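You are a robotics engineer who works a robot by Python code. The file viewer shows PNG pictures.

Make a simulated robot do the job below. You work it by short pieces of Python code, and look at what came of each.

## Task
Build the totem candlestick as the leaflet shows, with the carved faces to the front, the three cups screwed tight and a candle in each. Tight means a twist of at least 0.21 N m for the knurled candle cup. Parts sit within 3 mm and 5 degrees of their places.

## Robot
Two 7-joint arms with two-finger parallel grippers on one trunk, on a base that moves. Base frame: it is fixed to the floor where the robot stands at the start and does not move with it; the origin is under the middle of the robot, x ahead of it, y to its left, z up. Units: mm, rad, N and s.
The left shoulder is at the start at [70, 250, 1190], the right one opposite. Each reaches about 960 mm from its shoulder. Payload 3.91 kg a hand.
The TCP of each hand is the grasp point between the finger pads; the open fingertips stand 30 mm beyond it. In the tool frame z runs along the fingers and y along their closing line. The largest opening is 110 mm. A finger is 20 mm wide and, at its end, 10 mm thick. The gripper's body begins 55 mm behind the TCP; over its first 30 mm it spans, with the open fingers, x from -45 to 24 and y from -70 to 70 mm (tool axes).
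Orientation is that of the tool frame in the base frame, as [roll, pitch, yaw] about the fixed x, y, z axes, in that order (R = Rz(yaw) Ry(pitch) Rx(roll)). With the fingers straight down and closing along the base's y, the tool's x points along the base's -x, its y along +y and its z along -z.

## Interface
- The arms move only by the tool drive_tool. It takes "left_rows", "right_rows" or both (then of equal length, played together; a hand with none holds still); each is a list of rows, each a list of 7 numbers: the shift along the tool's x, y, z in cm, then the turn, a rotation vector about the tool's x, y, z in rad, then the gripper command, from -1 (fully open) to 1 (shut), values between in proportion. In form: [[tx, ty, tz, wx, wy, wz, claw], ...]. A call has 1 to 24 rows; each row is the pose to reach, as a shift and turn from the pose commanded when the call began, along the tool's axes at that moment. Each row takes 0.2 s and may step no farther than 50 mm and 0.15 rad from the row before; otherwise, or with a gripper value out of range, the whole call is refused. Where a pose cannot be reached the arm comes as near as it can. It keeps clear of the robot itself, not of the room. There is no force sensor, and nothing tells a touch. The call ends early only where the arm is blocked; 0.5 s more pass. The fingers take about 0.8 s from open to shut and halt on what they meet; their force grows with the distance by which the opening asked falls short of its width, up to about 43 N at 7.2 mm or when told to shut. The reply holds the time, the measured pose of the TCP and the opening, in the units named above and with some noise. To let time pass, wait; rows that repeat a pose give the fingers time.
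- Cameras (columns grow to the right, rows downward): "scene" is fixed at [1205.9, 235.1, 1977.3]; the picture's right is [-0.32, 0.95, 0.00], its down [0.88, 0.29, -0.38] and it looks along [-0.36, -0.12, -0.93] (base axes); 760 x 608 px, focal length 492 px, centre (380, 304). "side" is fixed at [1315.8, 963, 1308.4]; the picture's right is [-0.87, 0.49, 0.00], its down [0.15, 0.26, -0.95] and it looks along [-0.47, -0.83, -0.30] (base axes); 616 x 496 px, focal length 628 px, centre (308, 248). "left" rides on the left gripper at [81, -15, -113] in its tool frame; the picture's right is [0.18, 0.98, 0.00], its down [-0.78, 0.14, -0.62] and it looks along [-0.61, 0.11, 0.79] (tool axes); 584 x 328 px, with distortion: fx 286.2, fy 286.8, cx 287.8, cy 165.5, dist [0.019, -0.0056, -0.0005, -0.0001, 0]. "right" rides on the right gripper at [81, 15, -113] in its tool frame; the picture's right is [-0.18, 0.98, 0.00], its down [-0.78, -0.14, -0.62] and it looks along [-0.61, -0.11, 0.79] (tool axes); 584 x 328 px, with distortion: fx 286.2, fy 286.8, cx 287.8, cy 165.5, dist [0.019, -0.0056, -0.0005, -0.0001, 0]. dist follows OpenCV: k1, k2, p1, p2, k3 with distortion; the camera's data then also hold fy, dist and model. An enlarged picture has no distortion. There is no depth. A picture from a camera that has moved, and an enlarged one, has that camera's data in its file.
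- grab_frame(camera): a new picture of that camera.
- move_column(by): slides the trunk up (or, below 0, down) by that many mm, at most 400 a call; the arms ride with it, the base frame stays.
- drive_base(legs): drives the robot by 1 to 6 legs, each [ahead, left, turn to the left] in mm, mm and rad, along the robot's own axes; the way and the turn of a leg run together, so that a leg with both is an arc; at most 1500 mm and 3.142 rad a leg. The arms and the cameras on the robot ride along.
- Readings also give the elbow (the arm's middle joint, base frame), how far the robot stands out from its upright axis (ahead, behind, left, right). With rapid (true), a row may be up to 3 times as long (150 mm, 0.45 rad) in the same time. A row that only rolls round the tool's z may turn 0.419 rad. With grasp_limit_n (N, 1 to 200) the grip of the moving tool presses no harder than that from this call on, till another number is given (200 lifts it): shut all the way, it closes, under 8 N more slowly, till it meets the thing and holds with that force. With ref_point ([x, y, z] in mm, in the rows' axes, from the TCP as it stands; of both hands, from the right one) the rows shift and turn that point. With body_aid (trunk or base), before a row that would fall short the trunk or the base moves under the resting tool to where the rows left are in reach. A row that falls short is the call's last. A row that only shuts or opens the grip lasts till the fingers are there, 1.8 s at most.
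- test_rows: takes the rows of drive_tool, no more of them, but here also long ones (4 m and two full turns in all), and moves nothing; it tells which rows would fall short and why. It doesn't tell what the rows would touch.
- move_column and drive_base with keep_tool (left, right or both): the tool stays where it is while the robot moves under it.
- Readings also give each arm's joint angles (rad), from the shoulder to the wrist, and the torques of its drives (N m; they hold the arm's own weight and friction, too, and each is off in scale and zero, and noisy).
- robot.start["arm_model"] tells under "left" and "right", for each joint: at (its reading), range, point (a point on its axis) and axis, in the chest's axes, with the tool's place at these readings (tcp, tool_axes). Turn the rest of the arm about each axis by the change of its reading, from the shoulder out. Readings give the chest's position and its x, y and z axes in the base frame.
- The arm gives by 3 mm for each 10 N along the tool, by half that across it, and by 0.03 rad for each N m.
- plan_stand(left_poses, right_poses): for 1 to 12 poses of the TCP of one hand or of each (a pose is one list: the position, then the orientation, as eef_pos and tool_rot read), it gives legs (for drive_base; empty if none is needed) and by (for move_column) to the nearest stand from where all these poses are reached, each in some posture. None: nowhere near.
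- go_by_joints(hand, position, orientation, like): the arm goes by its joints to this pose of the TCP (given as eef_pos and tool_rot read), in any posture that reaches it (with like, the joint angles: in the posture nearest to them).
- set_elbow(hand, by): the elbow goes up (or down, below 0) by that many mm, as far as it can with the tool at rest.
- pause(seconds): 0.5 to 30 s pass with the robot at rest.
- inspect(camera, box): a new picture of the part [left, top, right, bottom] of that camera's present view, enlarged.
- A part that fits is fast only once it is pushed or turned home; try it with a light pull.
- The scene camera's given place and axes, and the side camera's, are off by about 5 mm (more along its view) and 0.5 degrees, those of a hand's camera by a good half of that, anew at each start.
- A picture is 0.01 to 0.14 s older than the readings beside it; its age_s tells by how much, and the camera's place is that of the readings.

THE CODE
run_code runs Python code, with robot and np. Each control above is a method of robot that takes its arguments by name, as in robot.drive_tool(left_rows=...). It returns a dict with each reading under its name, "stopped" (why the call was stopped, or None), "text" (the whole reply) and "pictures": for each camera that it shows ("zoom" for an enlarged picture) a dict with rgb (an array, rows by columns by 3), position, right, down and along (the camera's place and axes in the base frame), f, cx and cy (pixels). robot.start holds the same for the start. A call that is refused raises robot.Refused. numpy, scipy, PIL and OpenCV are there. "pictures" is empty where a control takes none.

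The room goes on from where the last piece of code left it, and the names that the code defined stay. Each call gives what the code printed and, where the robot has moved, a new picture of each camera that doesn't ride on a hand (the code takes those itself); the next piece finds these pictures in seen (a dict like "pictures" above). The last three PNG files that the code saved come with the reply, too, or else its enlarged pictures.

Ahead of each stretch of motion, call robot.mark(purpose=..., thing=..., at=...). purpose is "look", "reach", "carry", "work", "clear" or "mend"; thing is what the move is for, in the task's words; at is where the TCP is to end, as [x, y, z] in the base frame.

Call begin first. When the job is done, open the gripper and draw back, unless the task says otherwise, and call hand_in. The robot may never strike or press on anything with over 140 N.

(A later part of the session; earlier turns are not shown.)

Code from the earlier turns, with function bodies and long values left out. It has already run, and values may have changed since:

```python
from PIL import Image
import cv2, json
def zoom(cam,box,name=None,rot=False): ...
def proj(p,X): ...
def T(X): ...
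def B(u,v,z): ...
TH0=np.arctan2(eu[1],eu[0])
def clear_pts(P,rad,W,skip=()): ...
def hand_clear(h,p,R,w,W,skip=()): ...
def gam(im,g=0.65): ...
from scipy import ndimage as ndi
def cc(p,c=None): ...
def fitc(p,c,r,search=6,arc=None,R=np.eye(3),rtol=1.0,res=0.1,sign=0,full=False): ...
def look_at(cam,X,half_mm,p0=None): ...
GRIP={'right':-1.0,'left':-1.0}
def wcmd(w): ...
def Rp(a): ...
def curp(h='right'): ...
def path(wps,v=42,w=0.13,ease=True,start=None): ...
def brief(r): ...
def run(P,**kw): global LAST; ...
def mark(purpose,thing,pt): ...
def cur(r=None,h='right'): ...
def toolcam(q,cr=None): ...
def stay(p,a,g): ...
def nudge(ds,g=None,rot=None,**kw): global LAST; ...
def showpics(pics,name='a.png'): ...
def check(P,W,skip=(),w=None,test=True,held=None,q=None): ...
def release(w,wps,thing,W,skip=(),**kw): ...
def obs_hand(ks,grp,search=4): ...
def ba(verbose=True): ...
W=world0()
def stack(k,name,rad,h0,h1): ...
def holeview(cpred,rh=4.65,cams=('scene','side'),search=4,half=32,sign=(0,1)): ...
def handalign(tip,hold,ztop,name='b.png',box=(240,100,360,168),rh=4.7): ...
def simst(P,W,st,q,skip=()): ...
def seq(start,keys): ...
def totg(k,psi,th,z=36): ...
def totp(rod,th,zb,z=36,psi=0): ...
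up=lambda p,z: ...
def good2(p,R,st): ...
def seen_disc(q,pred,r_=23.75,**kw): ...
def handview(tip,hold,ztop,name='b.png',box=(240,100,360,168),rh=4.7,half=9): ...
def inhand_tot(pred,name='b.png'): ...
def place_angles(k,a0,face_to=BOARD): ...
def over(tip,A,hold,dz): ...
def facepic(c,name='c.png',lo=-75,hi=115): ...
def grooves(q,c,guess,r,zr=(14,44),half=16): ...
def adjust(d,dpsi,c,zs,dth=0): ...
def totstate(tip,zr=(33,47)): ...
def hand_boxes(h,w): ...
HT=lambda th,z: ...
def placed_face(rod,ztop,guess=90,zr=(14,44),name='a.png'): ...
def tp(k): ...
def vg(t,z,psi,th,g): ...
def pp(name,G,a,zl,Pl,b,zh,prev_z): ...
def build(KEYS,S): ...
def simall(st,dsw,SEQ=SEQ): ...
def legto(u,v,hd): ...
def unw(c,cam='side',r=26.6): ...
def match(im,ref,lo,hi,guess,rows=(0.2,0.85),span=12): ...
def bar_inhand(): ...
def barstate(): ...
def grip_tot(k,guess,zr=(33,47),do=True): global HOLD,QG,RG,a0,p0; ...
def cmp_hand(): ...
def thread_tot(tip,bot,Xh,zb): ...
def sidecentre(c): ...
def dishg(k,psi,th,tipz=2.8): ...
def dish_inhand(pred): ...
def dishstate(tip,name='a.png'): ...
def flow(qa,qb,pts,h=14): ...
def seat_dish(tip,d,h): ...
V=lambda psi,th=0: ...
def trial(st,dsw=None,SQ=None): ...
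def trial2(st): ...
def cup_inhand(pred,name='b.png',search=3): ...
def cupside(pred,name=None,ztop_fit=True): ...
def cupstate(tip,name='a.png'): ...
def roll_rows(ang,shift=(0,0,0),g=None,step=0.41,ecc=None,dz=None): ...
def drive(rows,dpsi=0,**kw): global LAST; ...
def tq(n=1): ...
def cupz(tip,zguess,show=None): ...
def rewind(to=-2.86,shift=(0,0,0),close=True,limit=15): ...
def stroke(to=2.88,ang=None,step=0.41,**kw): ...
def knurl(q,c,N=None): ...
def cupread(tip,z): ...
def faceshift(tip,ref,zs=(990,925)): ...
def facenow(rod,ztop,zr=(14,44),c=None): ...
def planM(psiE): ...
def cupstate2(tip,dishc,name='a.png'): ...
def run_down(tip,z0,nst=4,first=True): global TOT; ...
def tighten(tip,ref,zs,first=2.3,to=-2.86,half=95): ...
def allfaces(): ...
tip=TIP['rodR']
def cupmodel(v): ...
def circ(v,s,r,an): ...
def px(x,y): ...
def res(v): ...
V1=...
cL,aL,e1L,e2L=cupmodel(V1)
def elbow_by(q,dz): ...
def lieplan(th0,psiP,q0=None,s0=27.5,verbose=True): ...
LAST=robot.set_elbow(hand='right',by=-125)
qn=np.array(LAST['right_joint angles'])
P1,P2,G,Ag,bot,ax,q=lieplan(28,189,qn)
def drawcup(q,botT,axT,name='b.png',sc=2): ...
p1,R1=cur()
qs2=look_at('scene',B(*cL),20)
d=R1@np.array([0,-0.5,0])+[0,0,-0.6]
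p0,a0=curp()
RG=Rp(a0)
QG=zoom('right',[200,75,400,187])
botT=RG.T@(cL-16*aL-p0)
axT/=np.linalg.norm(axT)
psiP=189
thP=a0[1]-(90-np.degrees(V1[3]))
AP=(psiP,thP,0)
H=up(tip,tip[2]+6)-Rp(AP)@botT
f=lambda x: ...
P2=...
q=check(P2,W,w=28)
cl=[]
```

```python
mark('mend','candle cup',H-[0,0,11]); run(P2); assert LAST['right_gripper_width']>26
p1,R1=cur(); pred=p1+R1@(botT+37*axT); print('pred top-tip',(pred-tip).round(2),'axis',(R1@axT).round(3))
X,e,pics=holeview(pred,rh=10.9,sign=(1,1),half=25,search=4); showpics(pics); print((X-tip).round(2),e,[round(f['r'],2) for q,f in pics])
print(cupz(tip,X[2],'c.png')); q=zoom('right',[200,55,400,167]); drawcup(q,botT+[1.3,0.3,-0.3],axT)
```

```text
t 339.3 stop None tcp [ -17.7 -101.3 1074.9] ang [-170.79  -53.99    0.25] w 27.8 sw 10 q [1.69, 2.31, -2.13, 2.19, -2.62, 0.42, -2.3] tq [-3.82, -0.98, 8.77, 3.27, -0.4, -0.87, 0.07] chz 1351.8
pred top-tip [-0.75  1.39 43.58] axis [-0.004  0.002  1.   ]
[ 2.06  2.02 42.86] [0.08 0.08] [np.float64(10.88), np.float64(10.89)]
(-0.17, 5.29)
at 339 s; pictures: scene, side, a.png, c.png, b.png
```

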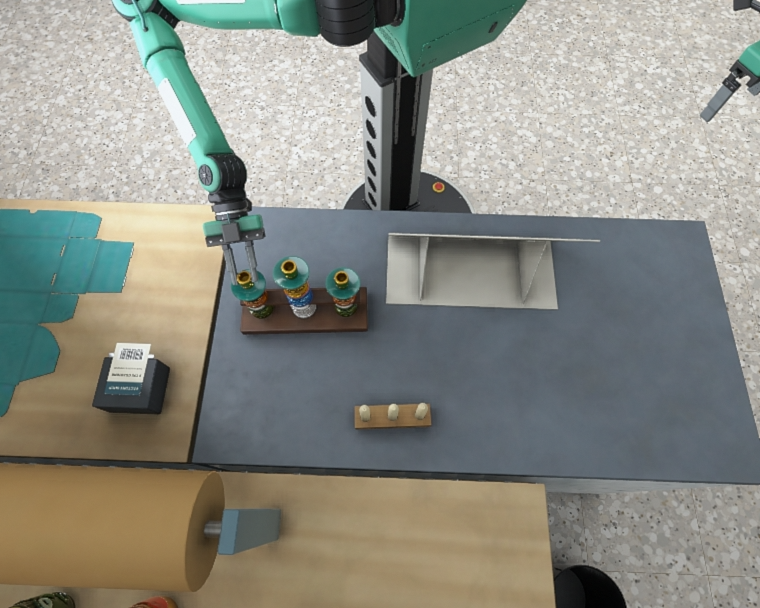

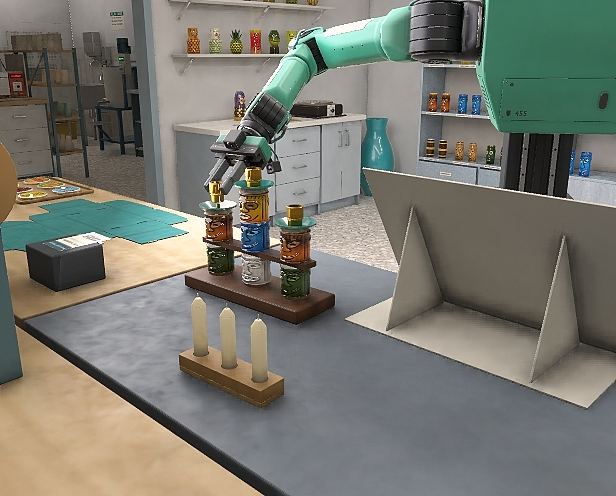

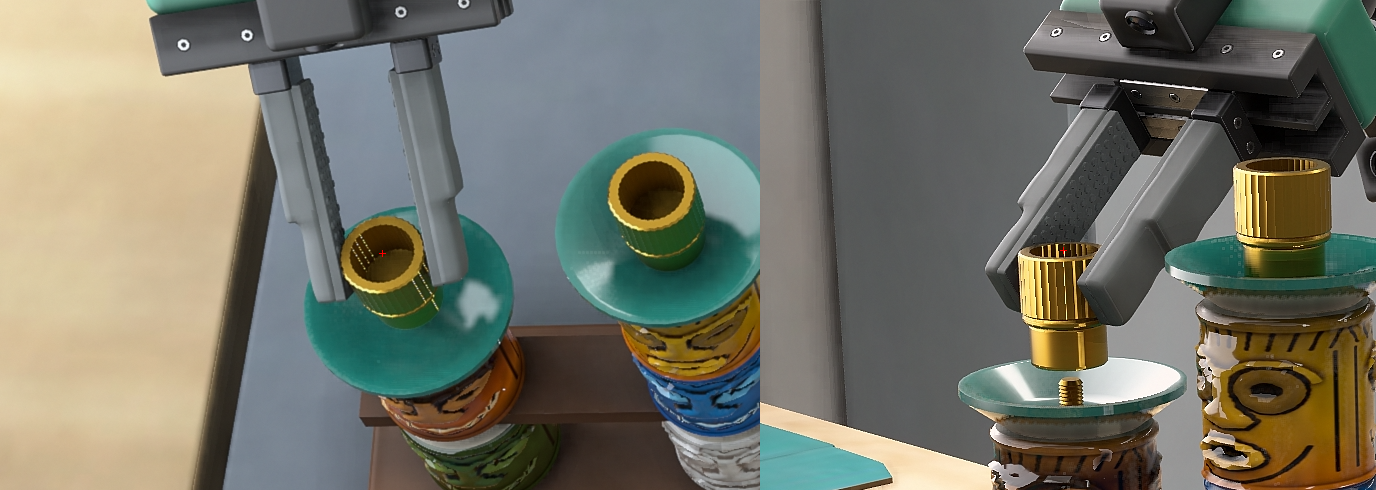

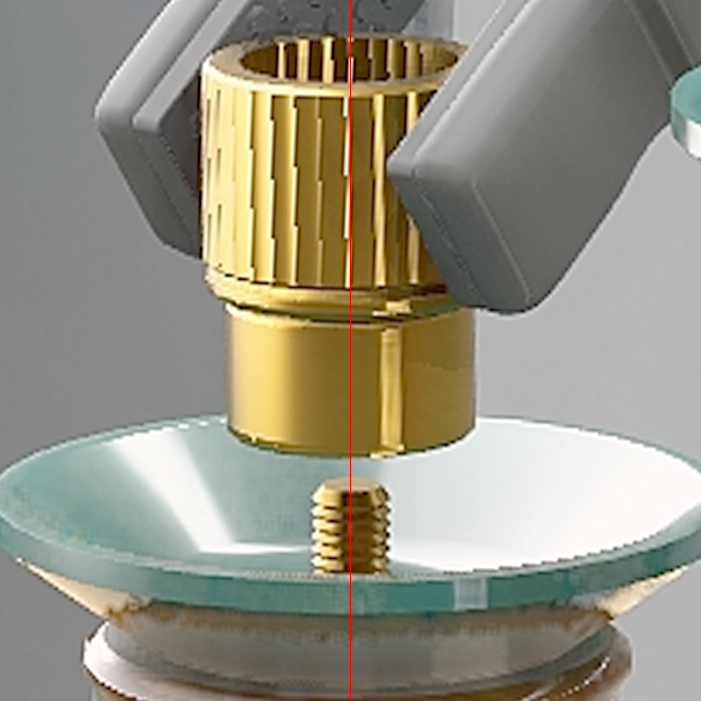

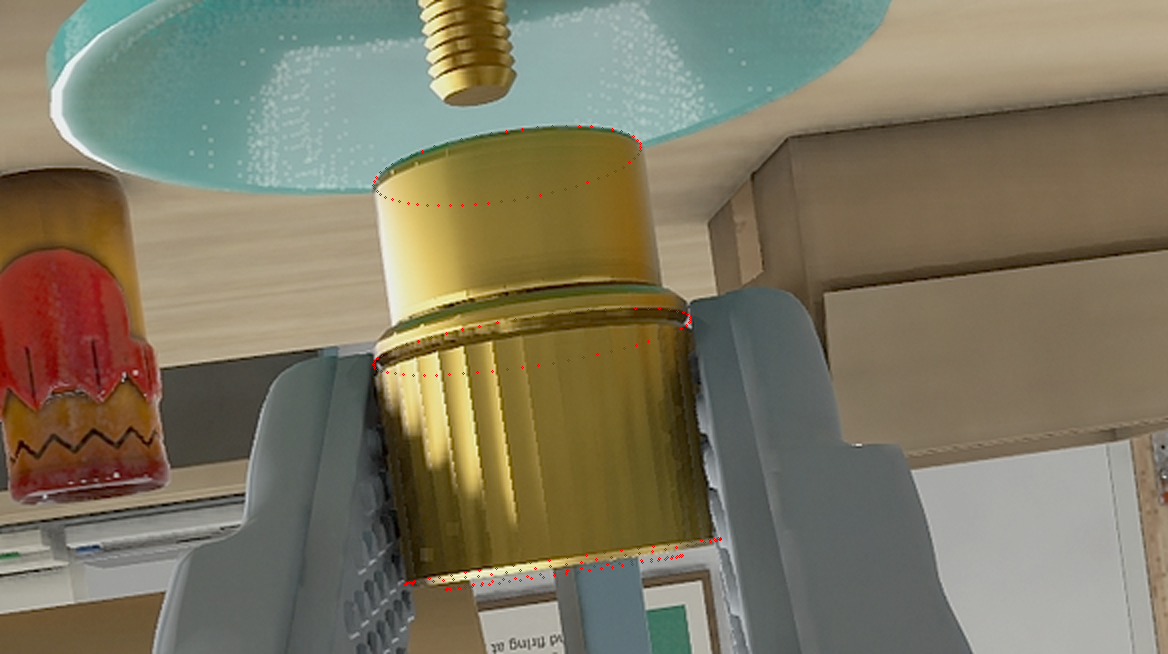

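```python
qs=look_at('scene',B(*(X-[0,0,20])),25); cp=T(cc(qs)['position']); az=np.arctan2(cp[1]-tip[1],cp[0]-tip[0])+TH0
fs=fitc(cc(qs),B(*(X-[0,0,37])),12.2,2,rtol=0.3,arc=lambda a:np.cos(a-az)>0.1); foot=T(fs['X'])-tip; print(foot,fs['r'])
d=-(foot[:2]+(X-tip)[:2])/2 if np.linalg.norm(foot[:2]-(X-tip)[:2])<1.2 else None; print(d)
SR=look_at('side',B(tip[0],tip[1],975),70)
if d is not None:
    nudge([[d[0],d[1],-z] for z in (2.5,5.0,7.5,10.0,11.9)])
    p1,R1=cur(); X,e,pics=holeview(up(tip,tip[2]+31.7),rh=10.9,sign=(1,1),half=25,search=3); showpics(pics); print((X-tip).round(2),e); print(cupz(tip,X[2],'c.png'))
    q=zoom('right',[200,55,400,167]); drawcup(q,botT+[1.3,0.3,-0.3],axT)
```

```text
[1.36425509 1.66195222 5.85704903] 12.286982506237575
[-1.71333129 -1.84192043]
t 340.8 stop None tcp [ -19.5 -102.5 1063.3] ang [-170.73  -53.97    0.45] w 27.8 sw 10 q [1.72, 2.32, -2.17, 2.18, -2.64, 0.41, -2.3] tq [-3.13, -1.55, 8.28, 2.88, -0.67, -0.72, 0.12] chz 1351.8
[-3.900e-01 -1.000e-02  3.161e+01] [0.06 0.06]
(0.34, -5.32)
at 341 s; pictures: scene, side, a.png, c.png, b.png
```

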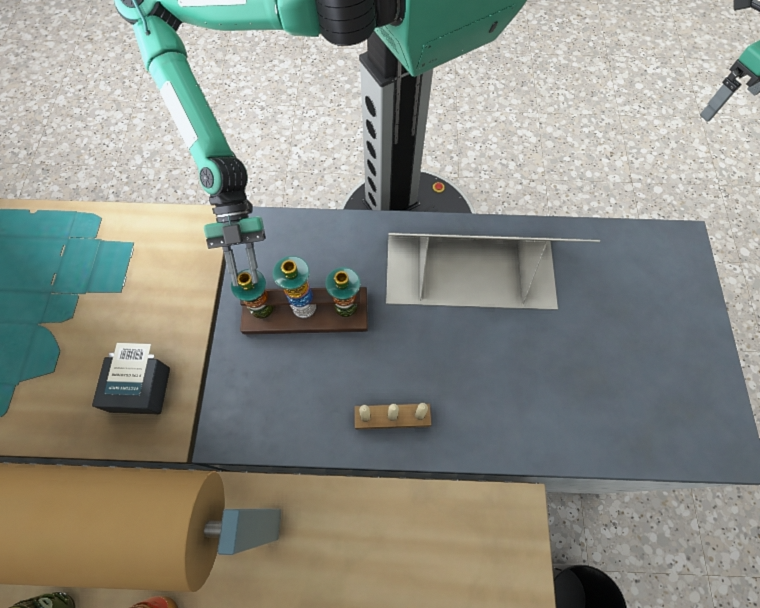

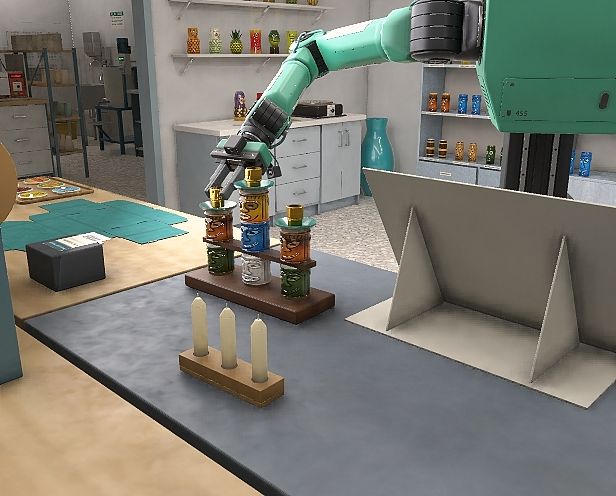

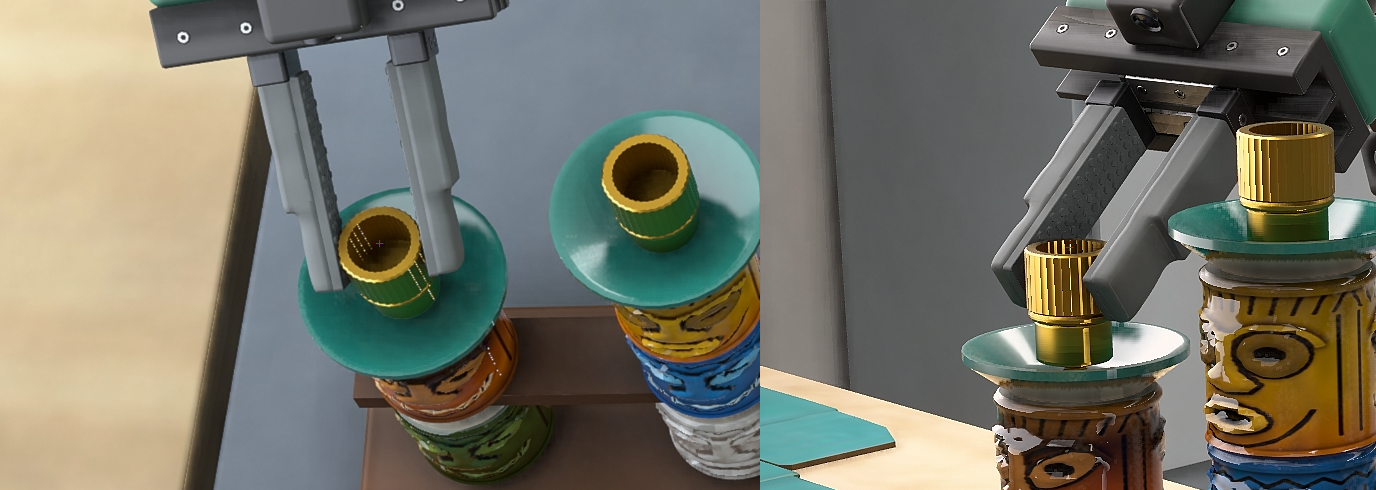

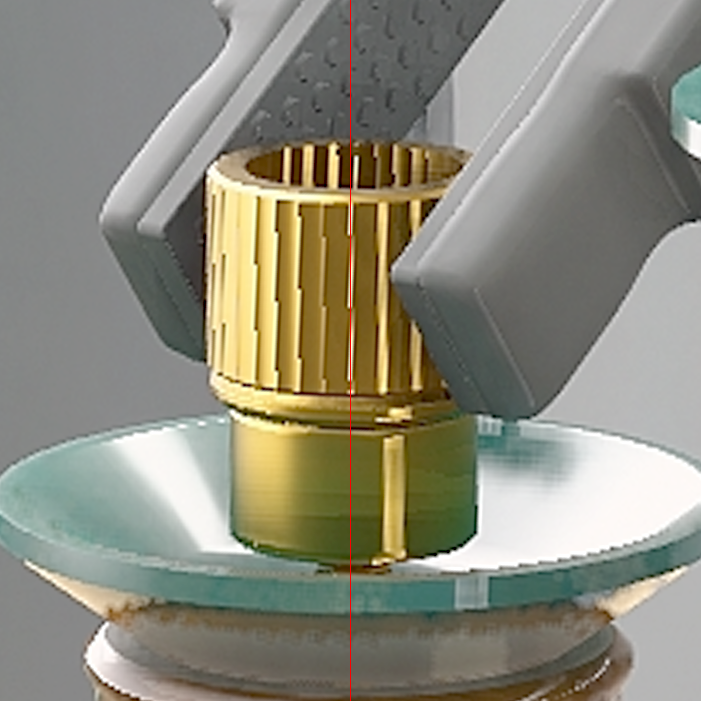

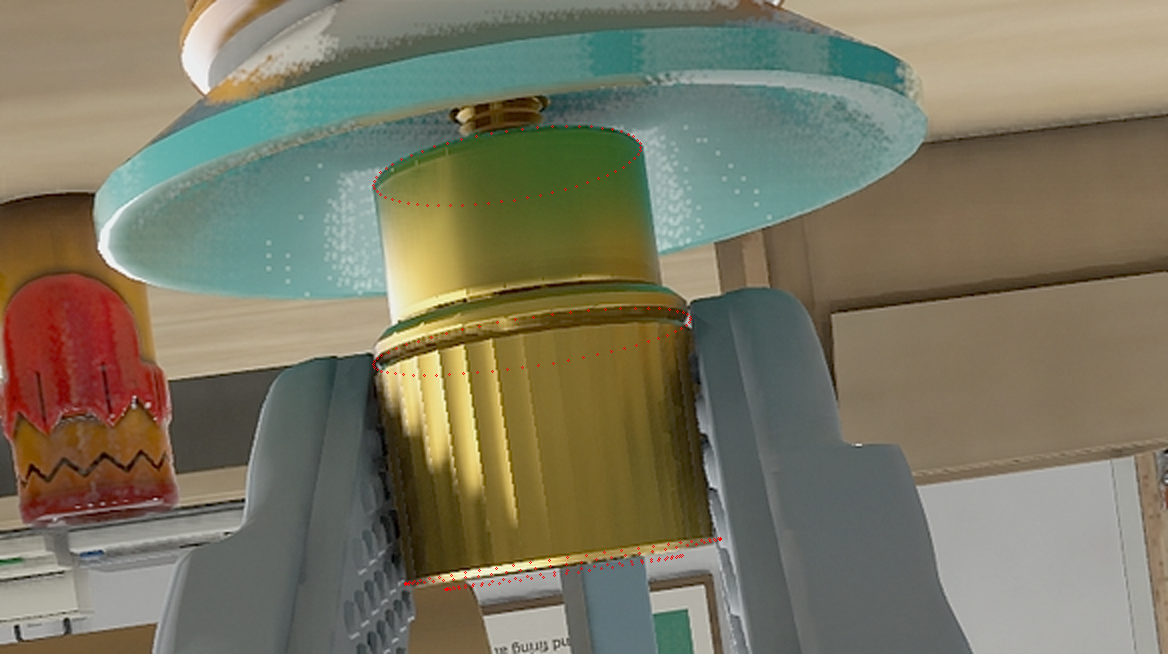

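```python
W['cupR']=('c',tip[0],tip[1],14.5,1024,1061.4)
p0,a0=curp(); g48=wcmd(48); piv=up(tip,tip[2]-5.3+27.5); off0=Rp(a0).T@(p0-piv); A=(189,0,0); E=up(tip,tip[2]+31.65+6.2); off1=Rp(A).T@(E-piv)
wps=[]
for x in (0.25,0.5,0.75,1.0):
    a=(a0[0]+x*(A[0]-a0[0]),a0[1]*(1-x),a0[2]*(1-x)); wps.append((piv+Rp(a)@(off0+x*(off1-off0))+[0,0,2.0*np.sin(np.pi*x)],a,g48))
g0=GRIP['right']; GRIP['right']=g48; P=path(wps,w=0.11); GRIP['right']=g0
q=check(P,W)
```

```text
10 rows; hand clearance 7.2 dishR at row 0; [7, 7, 8, 8, 8, 8, 8, 8, 7, 7]
arm clearance (np.float64(123.1), 'cupM', 9) joint margin (np.float64(0.25), 7, 9) max step 0.17 err 0.0001 min q6 0.45 end q [1.14, 1.86, -1.52, 1.89, -1.56, 1.19, -2.75] elbow [-306. -261. 1393.]
every row is in reach
at 341 s; pictures: scene, side
```

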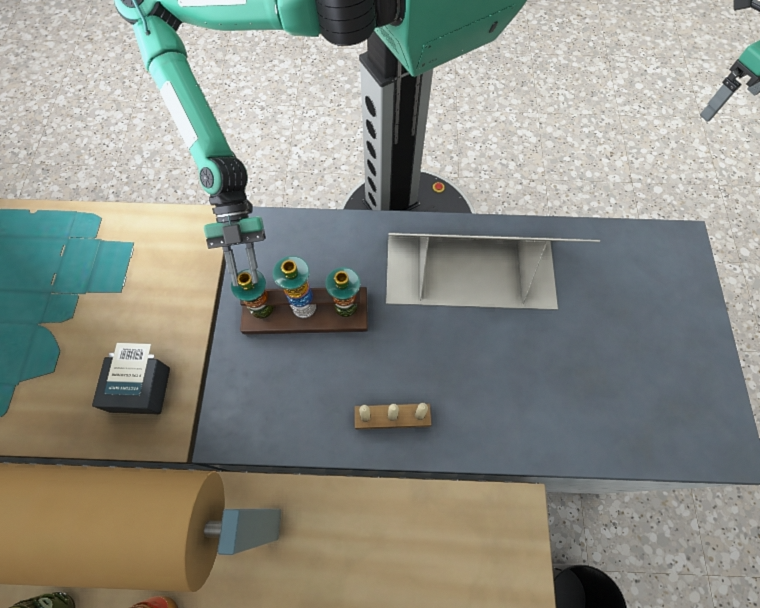

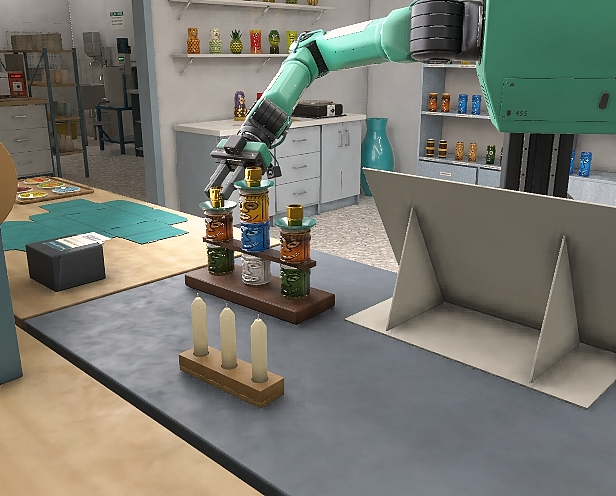

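```python
wps=[]
for x in (0.2,0.5,0.8,1.0):
    a=(a0[0]+x*(A[0]-a0[0]),a0[1]*(1-x),a0[2]*(1-x)); wps.append((piv+Rp(a)@(off0+x*(off1-off0))+[0,0,7.0*np.sin(np.pi*x)**0.5],a,g48))
g0=GRIP['right']; GRIP['right']=g48; P=path(wps,w=0.11); GRIP['right']=g0
mark('mend','candle cup',E); run([(p0,Rp(a0),g48,a0[0])],grasp_limit_n=200)
X,e,pics=holeview(up(tip,tip[2]+31.7),rh=10.9,sign=(1,1),half=25,search=3); print((X-tip).round(2),e)
assert np.linalg.norm((X-tip)[:2])<2.5
run(P); h1,h2,q=cup_inhand(X,search=4); print(cupz(tip,X[2],'c.png'))
```

```text
t 341.3 stop None tcp [ -19.  -102.7 1063.2] ang [-170.77  -53.98    0.3 ] w 48.1 sw 10 q [1.72, 2.31, -2.17, 2.17, -2.64, 0.41, -2.3] tq [-4.09, -2.67, 8.39, 2.78, -0.31, -0.89, 0.08] chz 1351.8
[-0.27 -0.07 31.64] [0.07 0.07]
t 343.8 stop None tcp [  -1.2 -100.4 1067.7] ang [-170.87    0.2    -0.18] w 48.1 sw 19 q [1.13, 1.88, -1.5, 1.9, -1.55, 1.19, -2.76] tq [2.38, 12.25, 8.69, -0.49, -0.22, -0.04, 0.1] chz 1350.6
cup top in tool [1.24 0.09 6.33] scaled [1.85 0.18 5.45] r 10.97 e 0.063
(0.35, -5.33)
at 344 s; pictures: scene, side, b.png, c.png
```

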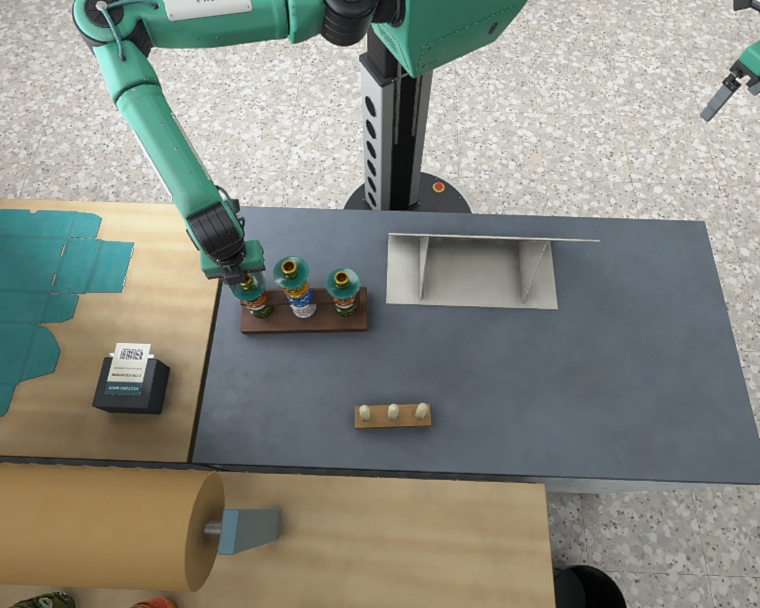

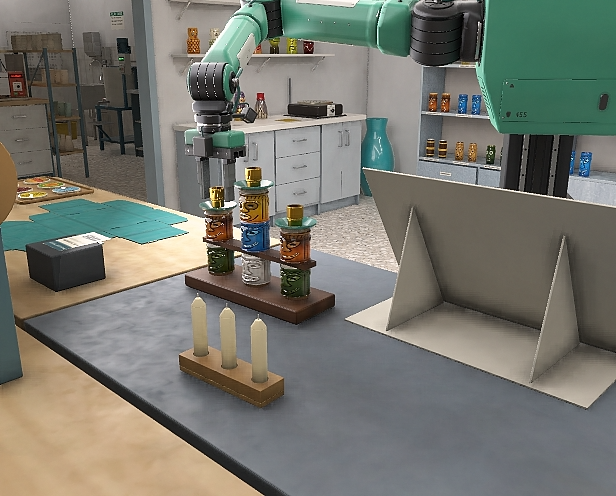

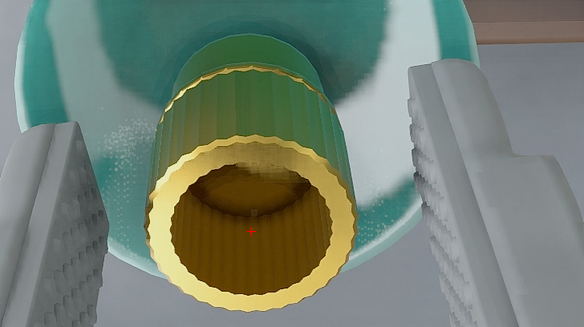

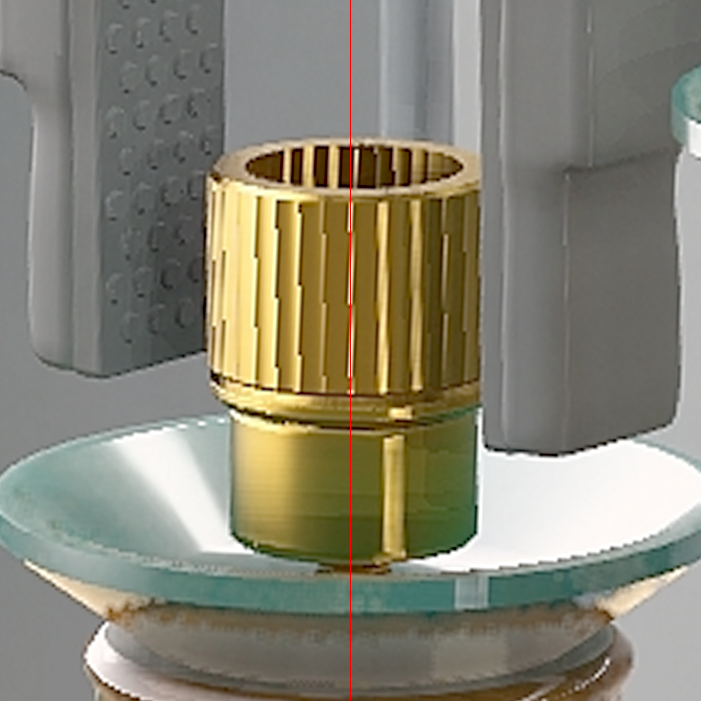

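```python
print(min(hand_clear('right',E-[0,0,7],Rp((a,0,0)),40,W,('cupR','rodR','dishR')) for a in range(0,360,10)))
mark('work','candle cup',E-[0,0,5]); nudge([[0,0,0],[0,0,-0.8]],g=[1.0,1.0],grasp_limit_n=20)
TOT=0; ECC=np.array([0.,0]); bz=run_down(tip,-5.33); print(faceshift(tip,SR))
```

```text
(np.float64(14.735918879926885), 'brownR')
t 345.3 stop None tcp [-1.0000e+00 -1.0060e+02  1.0673e+03] ang [-1.7087e+02  1.7000e-01 -2.5000e-01] w 28.2 sw 19 q [1.13, 1.88, -1.5, 1.9, -1.55, 1.19, -2.77] tq [1.9, 13.52, 7.58, -0.51, -0.09, 0.4, 0.06] chz 1350.6
t 348.6 stop None tcp [  -1.4 -100.3 1065.2] ang [-1.3467e+02 -1.9000e-01 -2.0000e-02] w 28.2 sw 20 q [1.09, 1.88, -1.48, 1.9, -1.55, 1.17, 2.89] tq [2.22, 13.53, 8.64, -1.09, -0.32, -0.11, 0.06] chz 1349.7
   stroke 0 turns 0.90 expected -6.45 seen 0.33 -6.43 tq7 0.06
t 353.4 stop None tcp [  -1.2 -100.3 1064. ] ang [-1.651e+02  9.000e-02 -4.000e-02] w 28.2 sw 19 q [1.13, 1.88, -1.51, 1.9, -1.56, 1.18, -2.86] tq [1.63, 12.91, 7.27, -1.28, -0.37, 0.46, 0.09] chz 1349.6
cup top in tool [2.14 0.36 3.78] scaled [2.04 0.34 3.93] r 10.88 e 0.07
t 357.0 stop None tcp [-7.0000e-01 -1.0020e+02  1.0638e+03] ang [-1.3466e+02 -5.0000e-02 -4.0000e-02] w 27.8 sw 19 q [1.14, 1.87, -1.53, 1.89, -1.57, 1.18, 2.89] tq [2.86, 12.59, 9.99, -1.79, -0.55, -0.24, 0.0] chz 1353.3
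   stroke 1 turns 1.81 expected -7.60 seen 0.28 -7.54 tq7 0.0
t 361.9 stop None tcp [-3.0000e-01 -1.0080e+02  1.0633e+03] ang [-1.6499e+02 -1.0000e-01 -1.6000e-01] w 27.7 sw 18 q [1.15, 1.88, -1.53, 1.89, -1.57, 1.18, -2.87] tq [1.84, 12.89, 7.51, -0.46, 0.29, 0.34, 0.02] chz 1353.4
cup top in tool [1.87 0.33 4.19] scaled [1.98 0.35 4.02] r 10.91 e 0.072
t 365.4 stop None tcp [  -1.3 -100.  1062. ] ang [-1.3414e+02 -7.0000e-02 -7.0000e-02] w 28.0 sw 20 q [1.11, 1.87, -1.51, 1.89, -1.56, 1.16, 2.88] tq [3.04, 13.45, 9.83, -1.66, -0.64, -0.23, 0.05] chz 1353.3
   stroke 2 turns 2.73 expected -8.74 seen 0.25 -8.74 tq7 0.05
t 370.4 stop None tcp [  -2.2 -100.9 1062.9] ang [-165.11    0.19   -0.3 ] w 28.3 sw 19 q [1.11, 1.88, -1.5, 1.89, -1.55, 1.18, -2.87] tq [2.31, 12.35, 8.83, -1.42, -0.54, -0.26, 0.04] chz 1349.0
cup top in tool [1.49 0.37 4.99] scaled [1.44 0.37 5.06] r 10.88 e 0.07
t 374.1 stop None tcp [  -1.9 -100.4 1061.5] ang [-1.3481e+02 -1.0000e-02 -1.0000e-02] w 27.9 sw 19 q [1.13, 1.88, -1.52, 1.89, -1.57, 1.18, 2.89] tq [2.56, 10.86, 9.52, -0.28, 0.04, -0.44, 0.05] chz 1350.7
   stroke 3 turns 3.64 expected -9.88 seen 0.24 -9.83 tq7 0.05
[(0.08, -0.08, 0.99), (0.08, -0.08, 0.99)]
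at 374 s; pictures: scene, side, c.png
```

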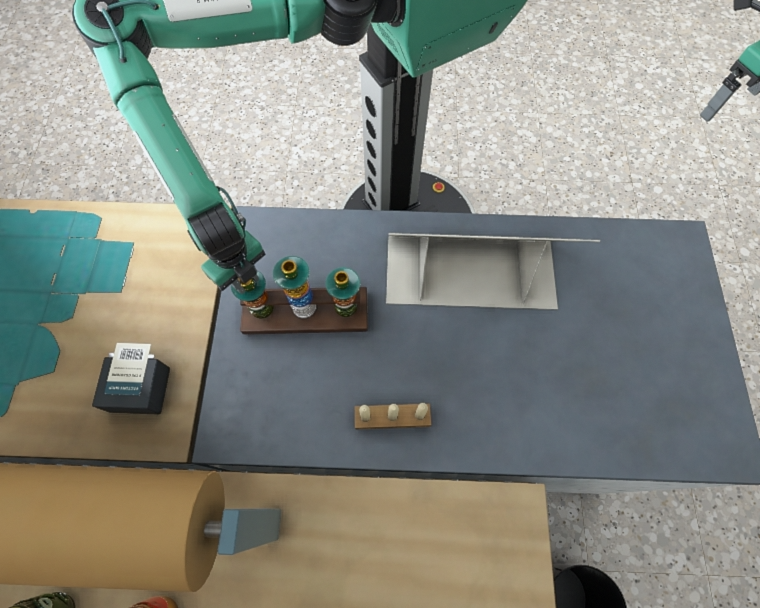

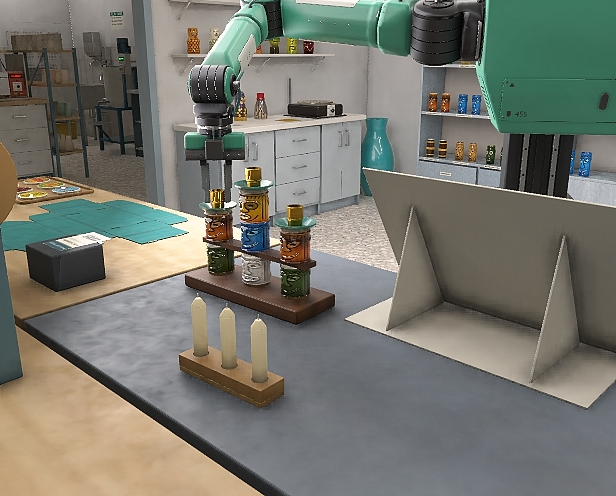

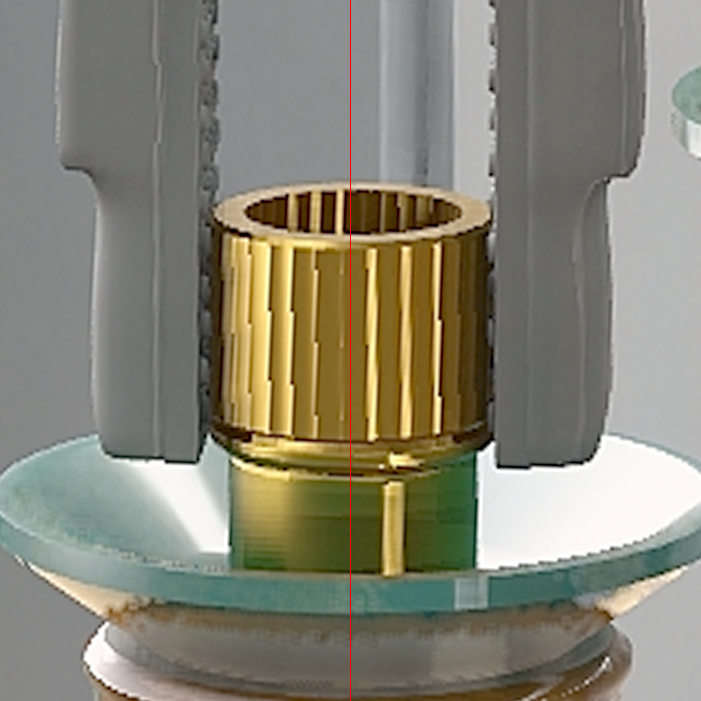

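```python
tighten(tip,SR,(990,925),first=3.6)
LAST=robot.pause(seconds=0.5); cupread(tip,tip[2]+26.5); print(cupz(tip,tip[2]+26.5,'c.png'))
q=look_at('side',B(tip[0],tip[1],975),70); Image.fromarray(np.hstack([SR['rgb'],q['rgb']])).save('a.png')
```

```text
t 378.4 stop None tcp [-9.0000e-01 -1.0120e+02  1.0617e+03] ang [-164.89    0.26   -0.19] w 27.7 sw 19 q [1.12, 1.87, -1.52, 1.89, -1.56, 1.18, -2.87] tq [2.45, 13.0, 8.07, -0.18, 0.04, 0.33, 0.07] chz 1351.1
   j7 -2.868 tq7 0.07 knurl (36, -4.3, 0.09) cup [1.82 0.3  5.06] side (-3.52, -10.03)
t 380.9 stop None tcp [  -3.5  -99.9 1061.1] ang [-10.99   0.13  -0.1 ] w 27.7 sw 19 q [1.14, 1.87, -1.54, 1.9, -1.58, 1.17, 0.74] tq [3.39, 10.45, 10.63, -0.77, -0.39, -1.26, 0.36] chz 1355.2
   j7 0.738 tq7 0.36 knurl (36, -4.19, 0.099) cup [1.86 0.3  4.95] side (-2.7, -10.74)
   faces [(0.0, 0.16, 0.99), (0.08, 0.0, 0.99)]
t 381.6 stop None tcp [  -3.5 -100.2 1061.1] ang [-27.94   0.12  -0.06] w 27.7 sw 20 q [1.13, 1.87, -1.53, 1.9, -1.57, 1.16, 1.03] tq [3.17, 12.08, 10.05, -1.75, -0.07, -0.98, 0.34] chz 1355.2
   j7 1.035 tq7 0.34 knurl (36, -4.22, 0.099) cup [1.9  0.31 4.88] side (-2.49, -10.82)
   faces [(0.0, 0.16, 0.99), (0.08, 0.0, 0.99)]
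t 382.4 stop None tcp [  -3.   -98.7 1060.8] ang [-4.524e+01  1.200e-01 -2.000e-02] w 27.7 sw 20 q [1.14, 1.87, -1.53, 1.89, -1.57, 1.17, 1.34] tq [2.75, 11.31, 9.65, -1.39, -0.45, -0.79, 0.37] chz 1352.3
   j7 1.335 tq7 0.37 knurl (36, -4.26, 0.101) cup [2.06 0.33 4.64] side (0.24, -12.25)
   faces [(-0.08, 0.16, 0.98), (0.08, 0.0, 0.99)]
t 383.2 stop None tcp [  -2.4  -99.3 1060.5] ang [-62.33   0.08  -0.12] w 27.7 sw 20 q [1.12, 1.87, -1.52, 1.89, -1.57, 1.17, 1.63] tq [2.56, 12.77, 9.18, -2.44, -0.69, -0.5, 0.41] chz 1352.3
   j7 1.632 tq7 0.41 knurl (36, -4.22, 0.097) cup [2.26 0.36 4.36] side (3.87, -10.84)
   faces [(-0.16, 0.16, 0.98), (0.08, 0.0, 0.99)]
t 383.9 stop None tcp [  -2.7  -99.  1060.5] ang [-79.29   0.08  -0.11] w 27.7 sw 19 q [1.1, 1.88, -1.49, 1.9, -1.56, 1.18, 1.93] tq [2.68, 13.0, 9.54, -1.69, -0.01, -0.13, 0.43] chz 1347.6
   j7 1.929 tq7 0.43 knurl (36, -4.29, 0.095) cup [2.28 0.36 4.31] side (3.08, -10.6)
   faces [(-0.24, 0.16, 0.97), (0.08, 0.0, 0.99)]
t 384.7 stop None tcp [  -2.  -100.8 1060.4] ang [-96.34   0.13  -0.14] w 28.4 sw 20 q [1.09, 1.88, -1.48, 1.9, -1.55, 1.17, 2.22] tq [3.2, 14.04, 9.99, -1.46, 0.03, -0.63, 0.41] chz 1347.7
   j7 2.222 tq7 0.41 knurl (36, 3.2, 0.102) cup [1.37 0.44 4.23] side (0.68, -10.74)
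   faces [(-0.24, 0.16, 0.97), (0.08, 0.0, 0.99)]
t 385.4 stop None tcp [  -2.5 -102.6 1061.3] ang [-1.1369e+02  1.3000e-01  4.0000e-02] w 28.2 sw 20 q [1.07, 1.88, -1.47, 1.9, -1.55, 1.16, 2.52] tq [3.04, 11.86, 9.96, -0.98, 0.33, -1.2, 0.58] chz 1348.6
   j7 2.522 tq7 0.58 knurl (36, -3.89, 0.104) cup [-1.03  0.27  5.13] side (0.27, -10.67)
   faces [(-0.32, 0.24, 0.97), (0.08, 0.0, 0.99)]
   j7 2.524 tq7 0.58 knurl (36, -4.04, 0.103) cup [-1.01  0.29  5.14] side (0.23, -10.69)
(0.24, -10.69)
at 386 s; pictures: scene, side, c.png, a.png
```

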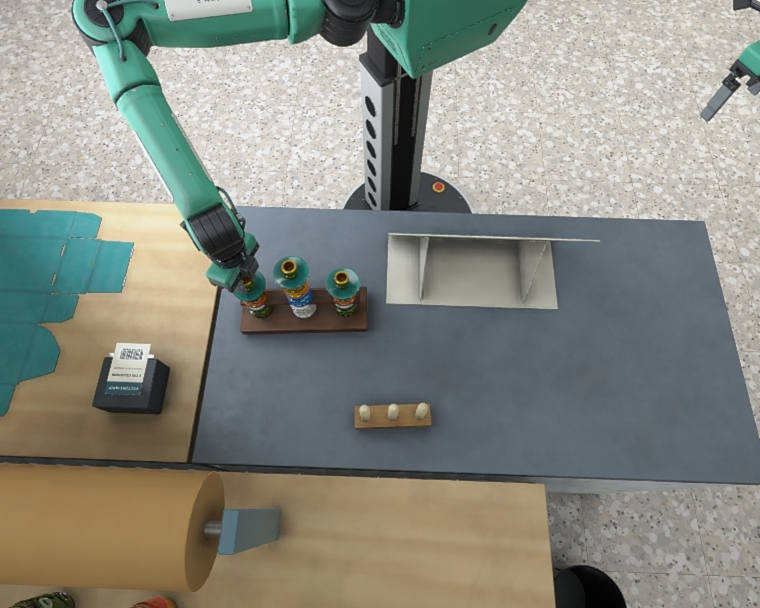

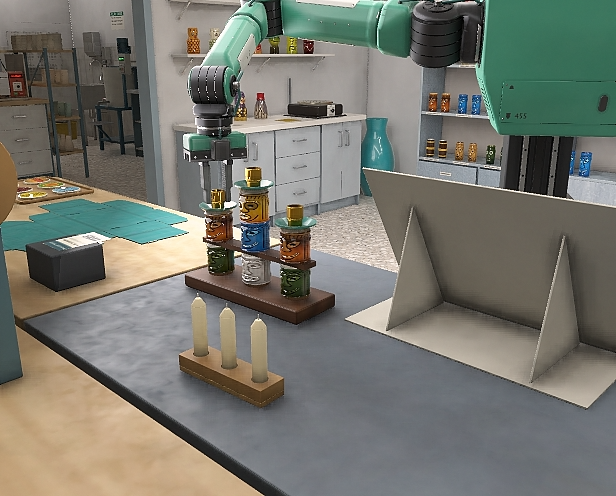

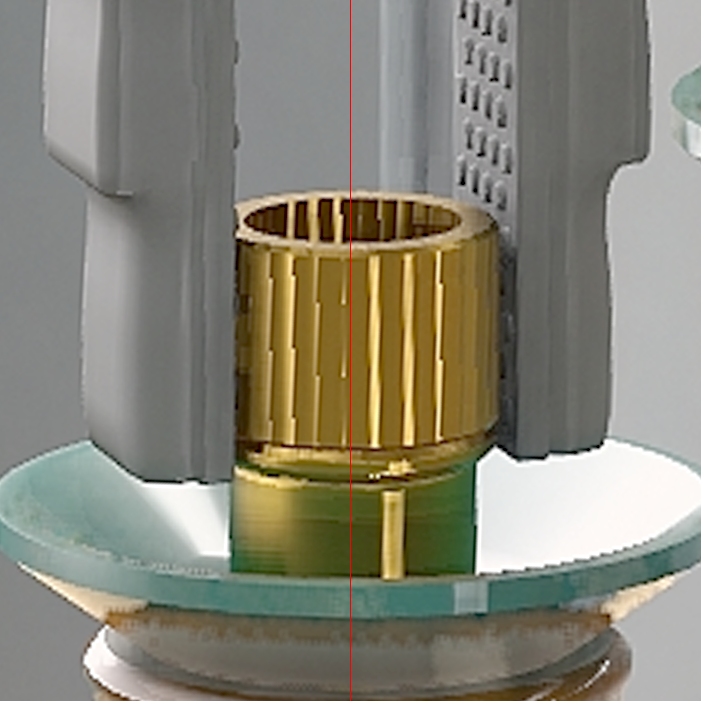

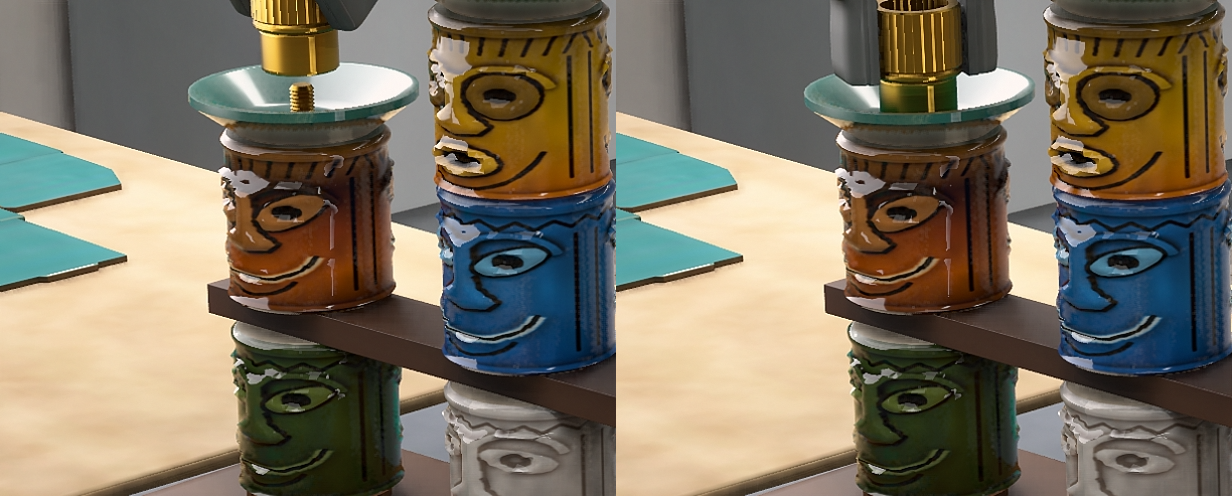

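```python
W['cupR']=('c',tip[0],tip[1],15,1019,1056.3)
def vertview(cam,c,half,res=0.1,hz=None):
    """picture on the vertical plane through c that faces the camera"""
    q=look_at(cam,B(*c),max(half,hz or 0)); qc=cc(q); cp=T(qc['position']); az=np.arctan2(cp[1]-c[1],cp[0]-c[0])
    ex=B(-np.sin(az),np.cos(az),0)-B(0,0,0); gx=np.arange(-half,half+1e-6,res); gz=np.arange(-(hz or half),(hz or half)+1e-6,res)
    X=B(*c)+gx[None,:,None]*ex+gz[:,None,None]*np.array([0,0,-1.]); uv=proj(qc,X).astype(np.float32)
    return cv2.remap(q['rgb'],uv[...,0],uv[...,1],cv2.INTER_CUBIC,borderMode=cv2.BORDER_REPLICATE),gx,c[2]-gz,np.array([-np.sin(az),np.cos(az)])
def edges(im,gx,rows,r,tol=2.0,c0=0):
    o=[]
    for j0,j1 in rows:
        pr=np.sqrt(im[j0:j1].astype(float).mean(0)+8); gr=np.linalg.norm(ndi.gaussian_filter1d(pr,1.5,axis=0,order=1),axis=1); e=[]
        for s in (-1,1):
            m=np.abs(gx-c0-s*r)<tol; w=np.maximum(gr*m-0.6*(gr*m).max(),0); e.append((w*gx).sum()/w.sum())
        o.append(((e[0]+e[1])/2,(e[1]-e[0])/2))
    return np.array(o)
ims=[]
for k in ('can1','can2','can3'):
    c=up(tp(k),935); im,gx,gz,t_=vertview('side',c,18,0.1,56); rows=[(np.argmin(abs(gz-z-4)),np.argmin(abs(gz-z+4))) for z in (955,935,915,902)]
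    print(k,tp(k).round(2),edges(im,gx,rows,10.4).round(2).tolist())
    im=gam(im)
    for z in (974,962,891): j=int(np.argmin(abs(gz-z))); cv2.line(im,(0,j),(40,j),(255,0,0),1)
    ims.append(im)
    q=look_at('scene',B(*tp(k)),20); f=fitc(cc(q),B(*up(tp(k),962)),10.4,2,rtol=0.6); print('   shoulder',T(f['X']).round(2),round(f['r'],2))
Image.fromarray(np.hstack(ims)).save('a.png')
q=look_at('scene',B(*tp('can2')),20); Image.fromarray(cv2.resize(gam(q['rgb'][180:440,100:660]),None,fx=2,fy=2,interpolation=cv2.INTER_CUBIC)).save('b.png')
```

```text
can1 [255.9  143.77 974.27] [[-0.08, 10.47], [-0.04, 10.38], [-0.09, 10.37], [-0.08, 10.39]]
   shoulder [255.46 143.47 962.  ] 10.49
can2 [255.03 203.78 974.49] [[-0.05, 10.52], [-0.07, 10.53], [0.02, 10.44], [-0.08, 10.39]]
   shoulder [254.48 203.55 962.  ] 10.47
can3 [254.21 263.82 974.57] [[-0.0, 10.52], [-0.0, 10.53], [0.01, 10.54], [0.14, 10.41]]
   shoulder [253.51 263.73 962.  ] 10.46
at 386 s; pictures: a.png, b.png
```

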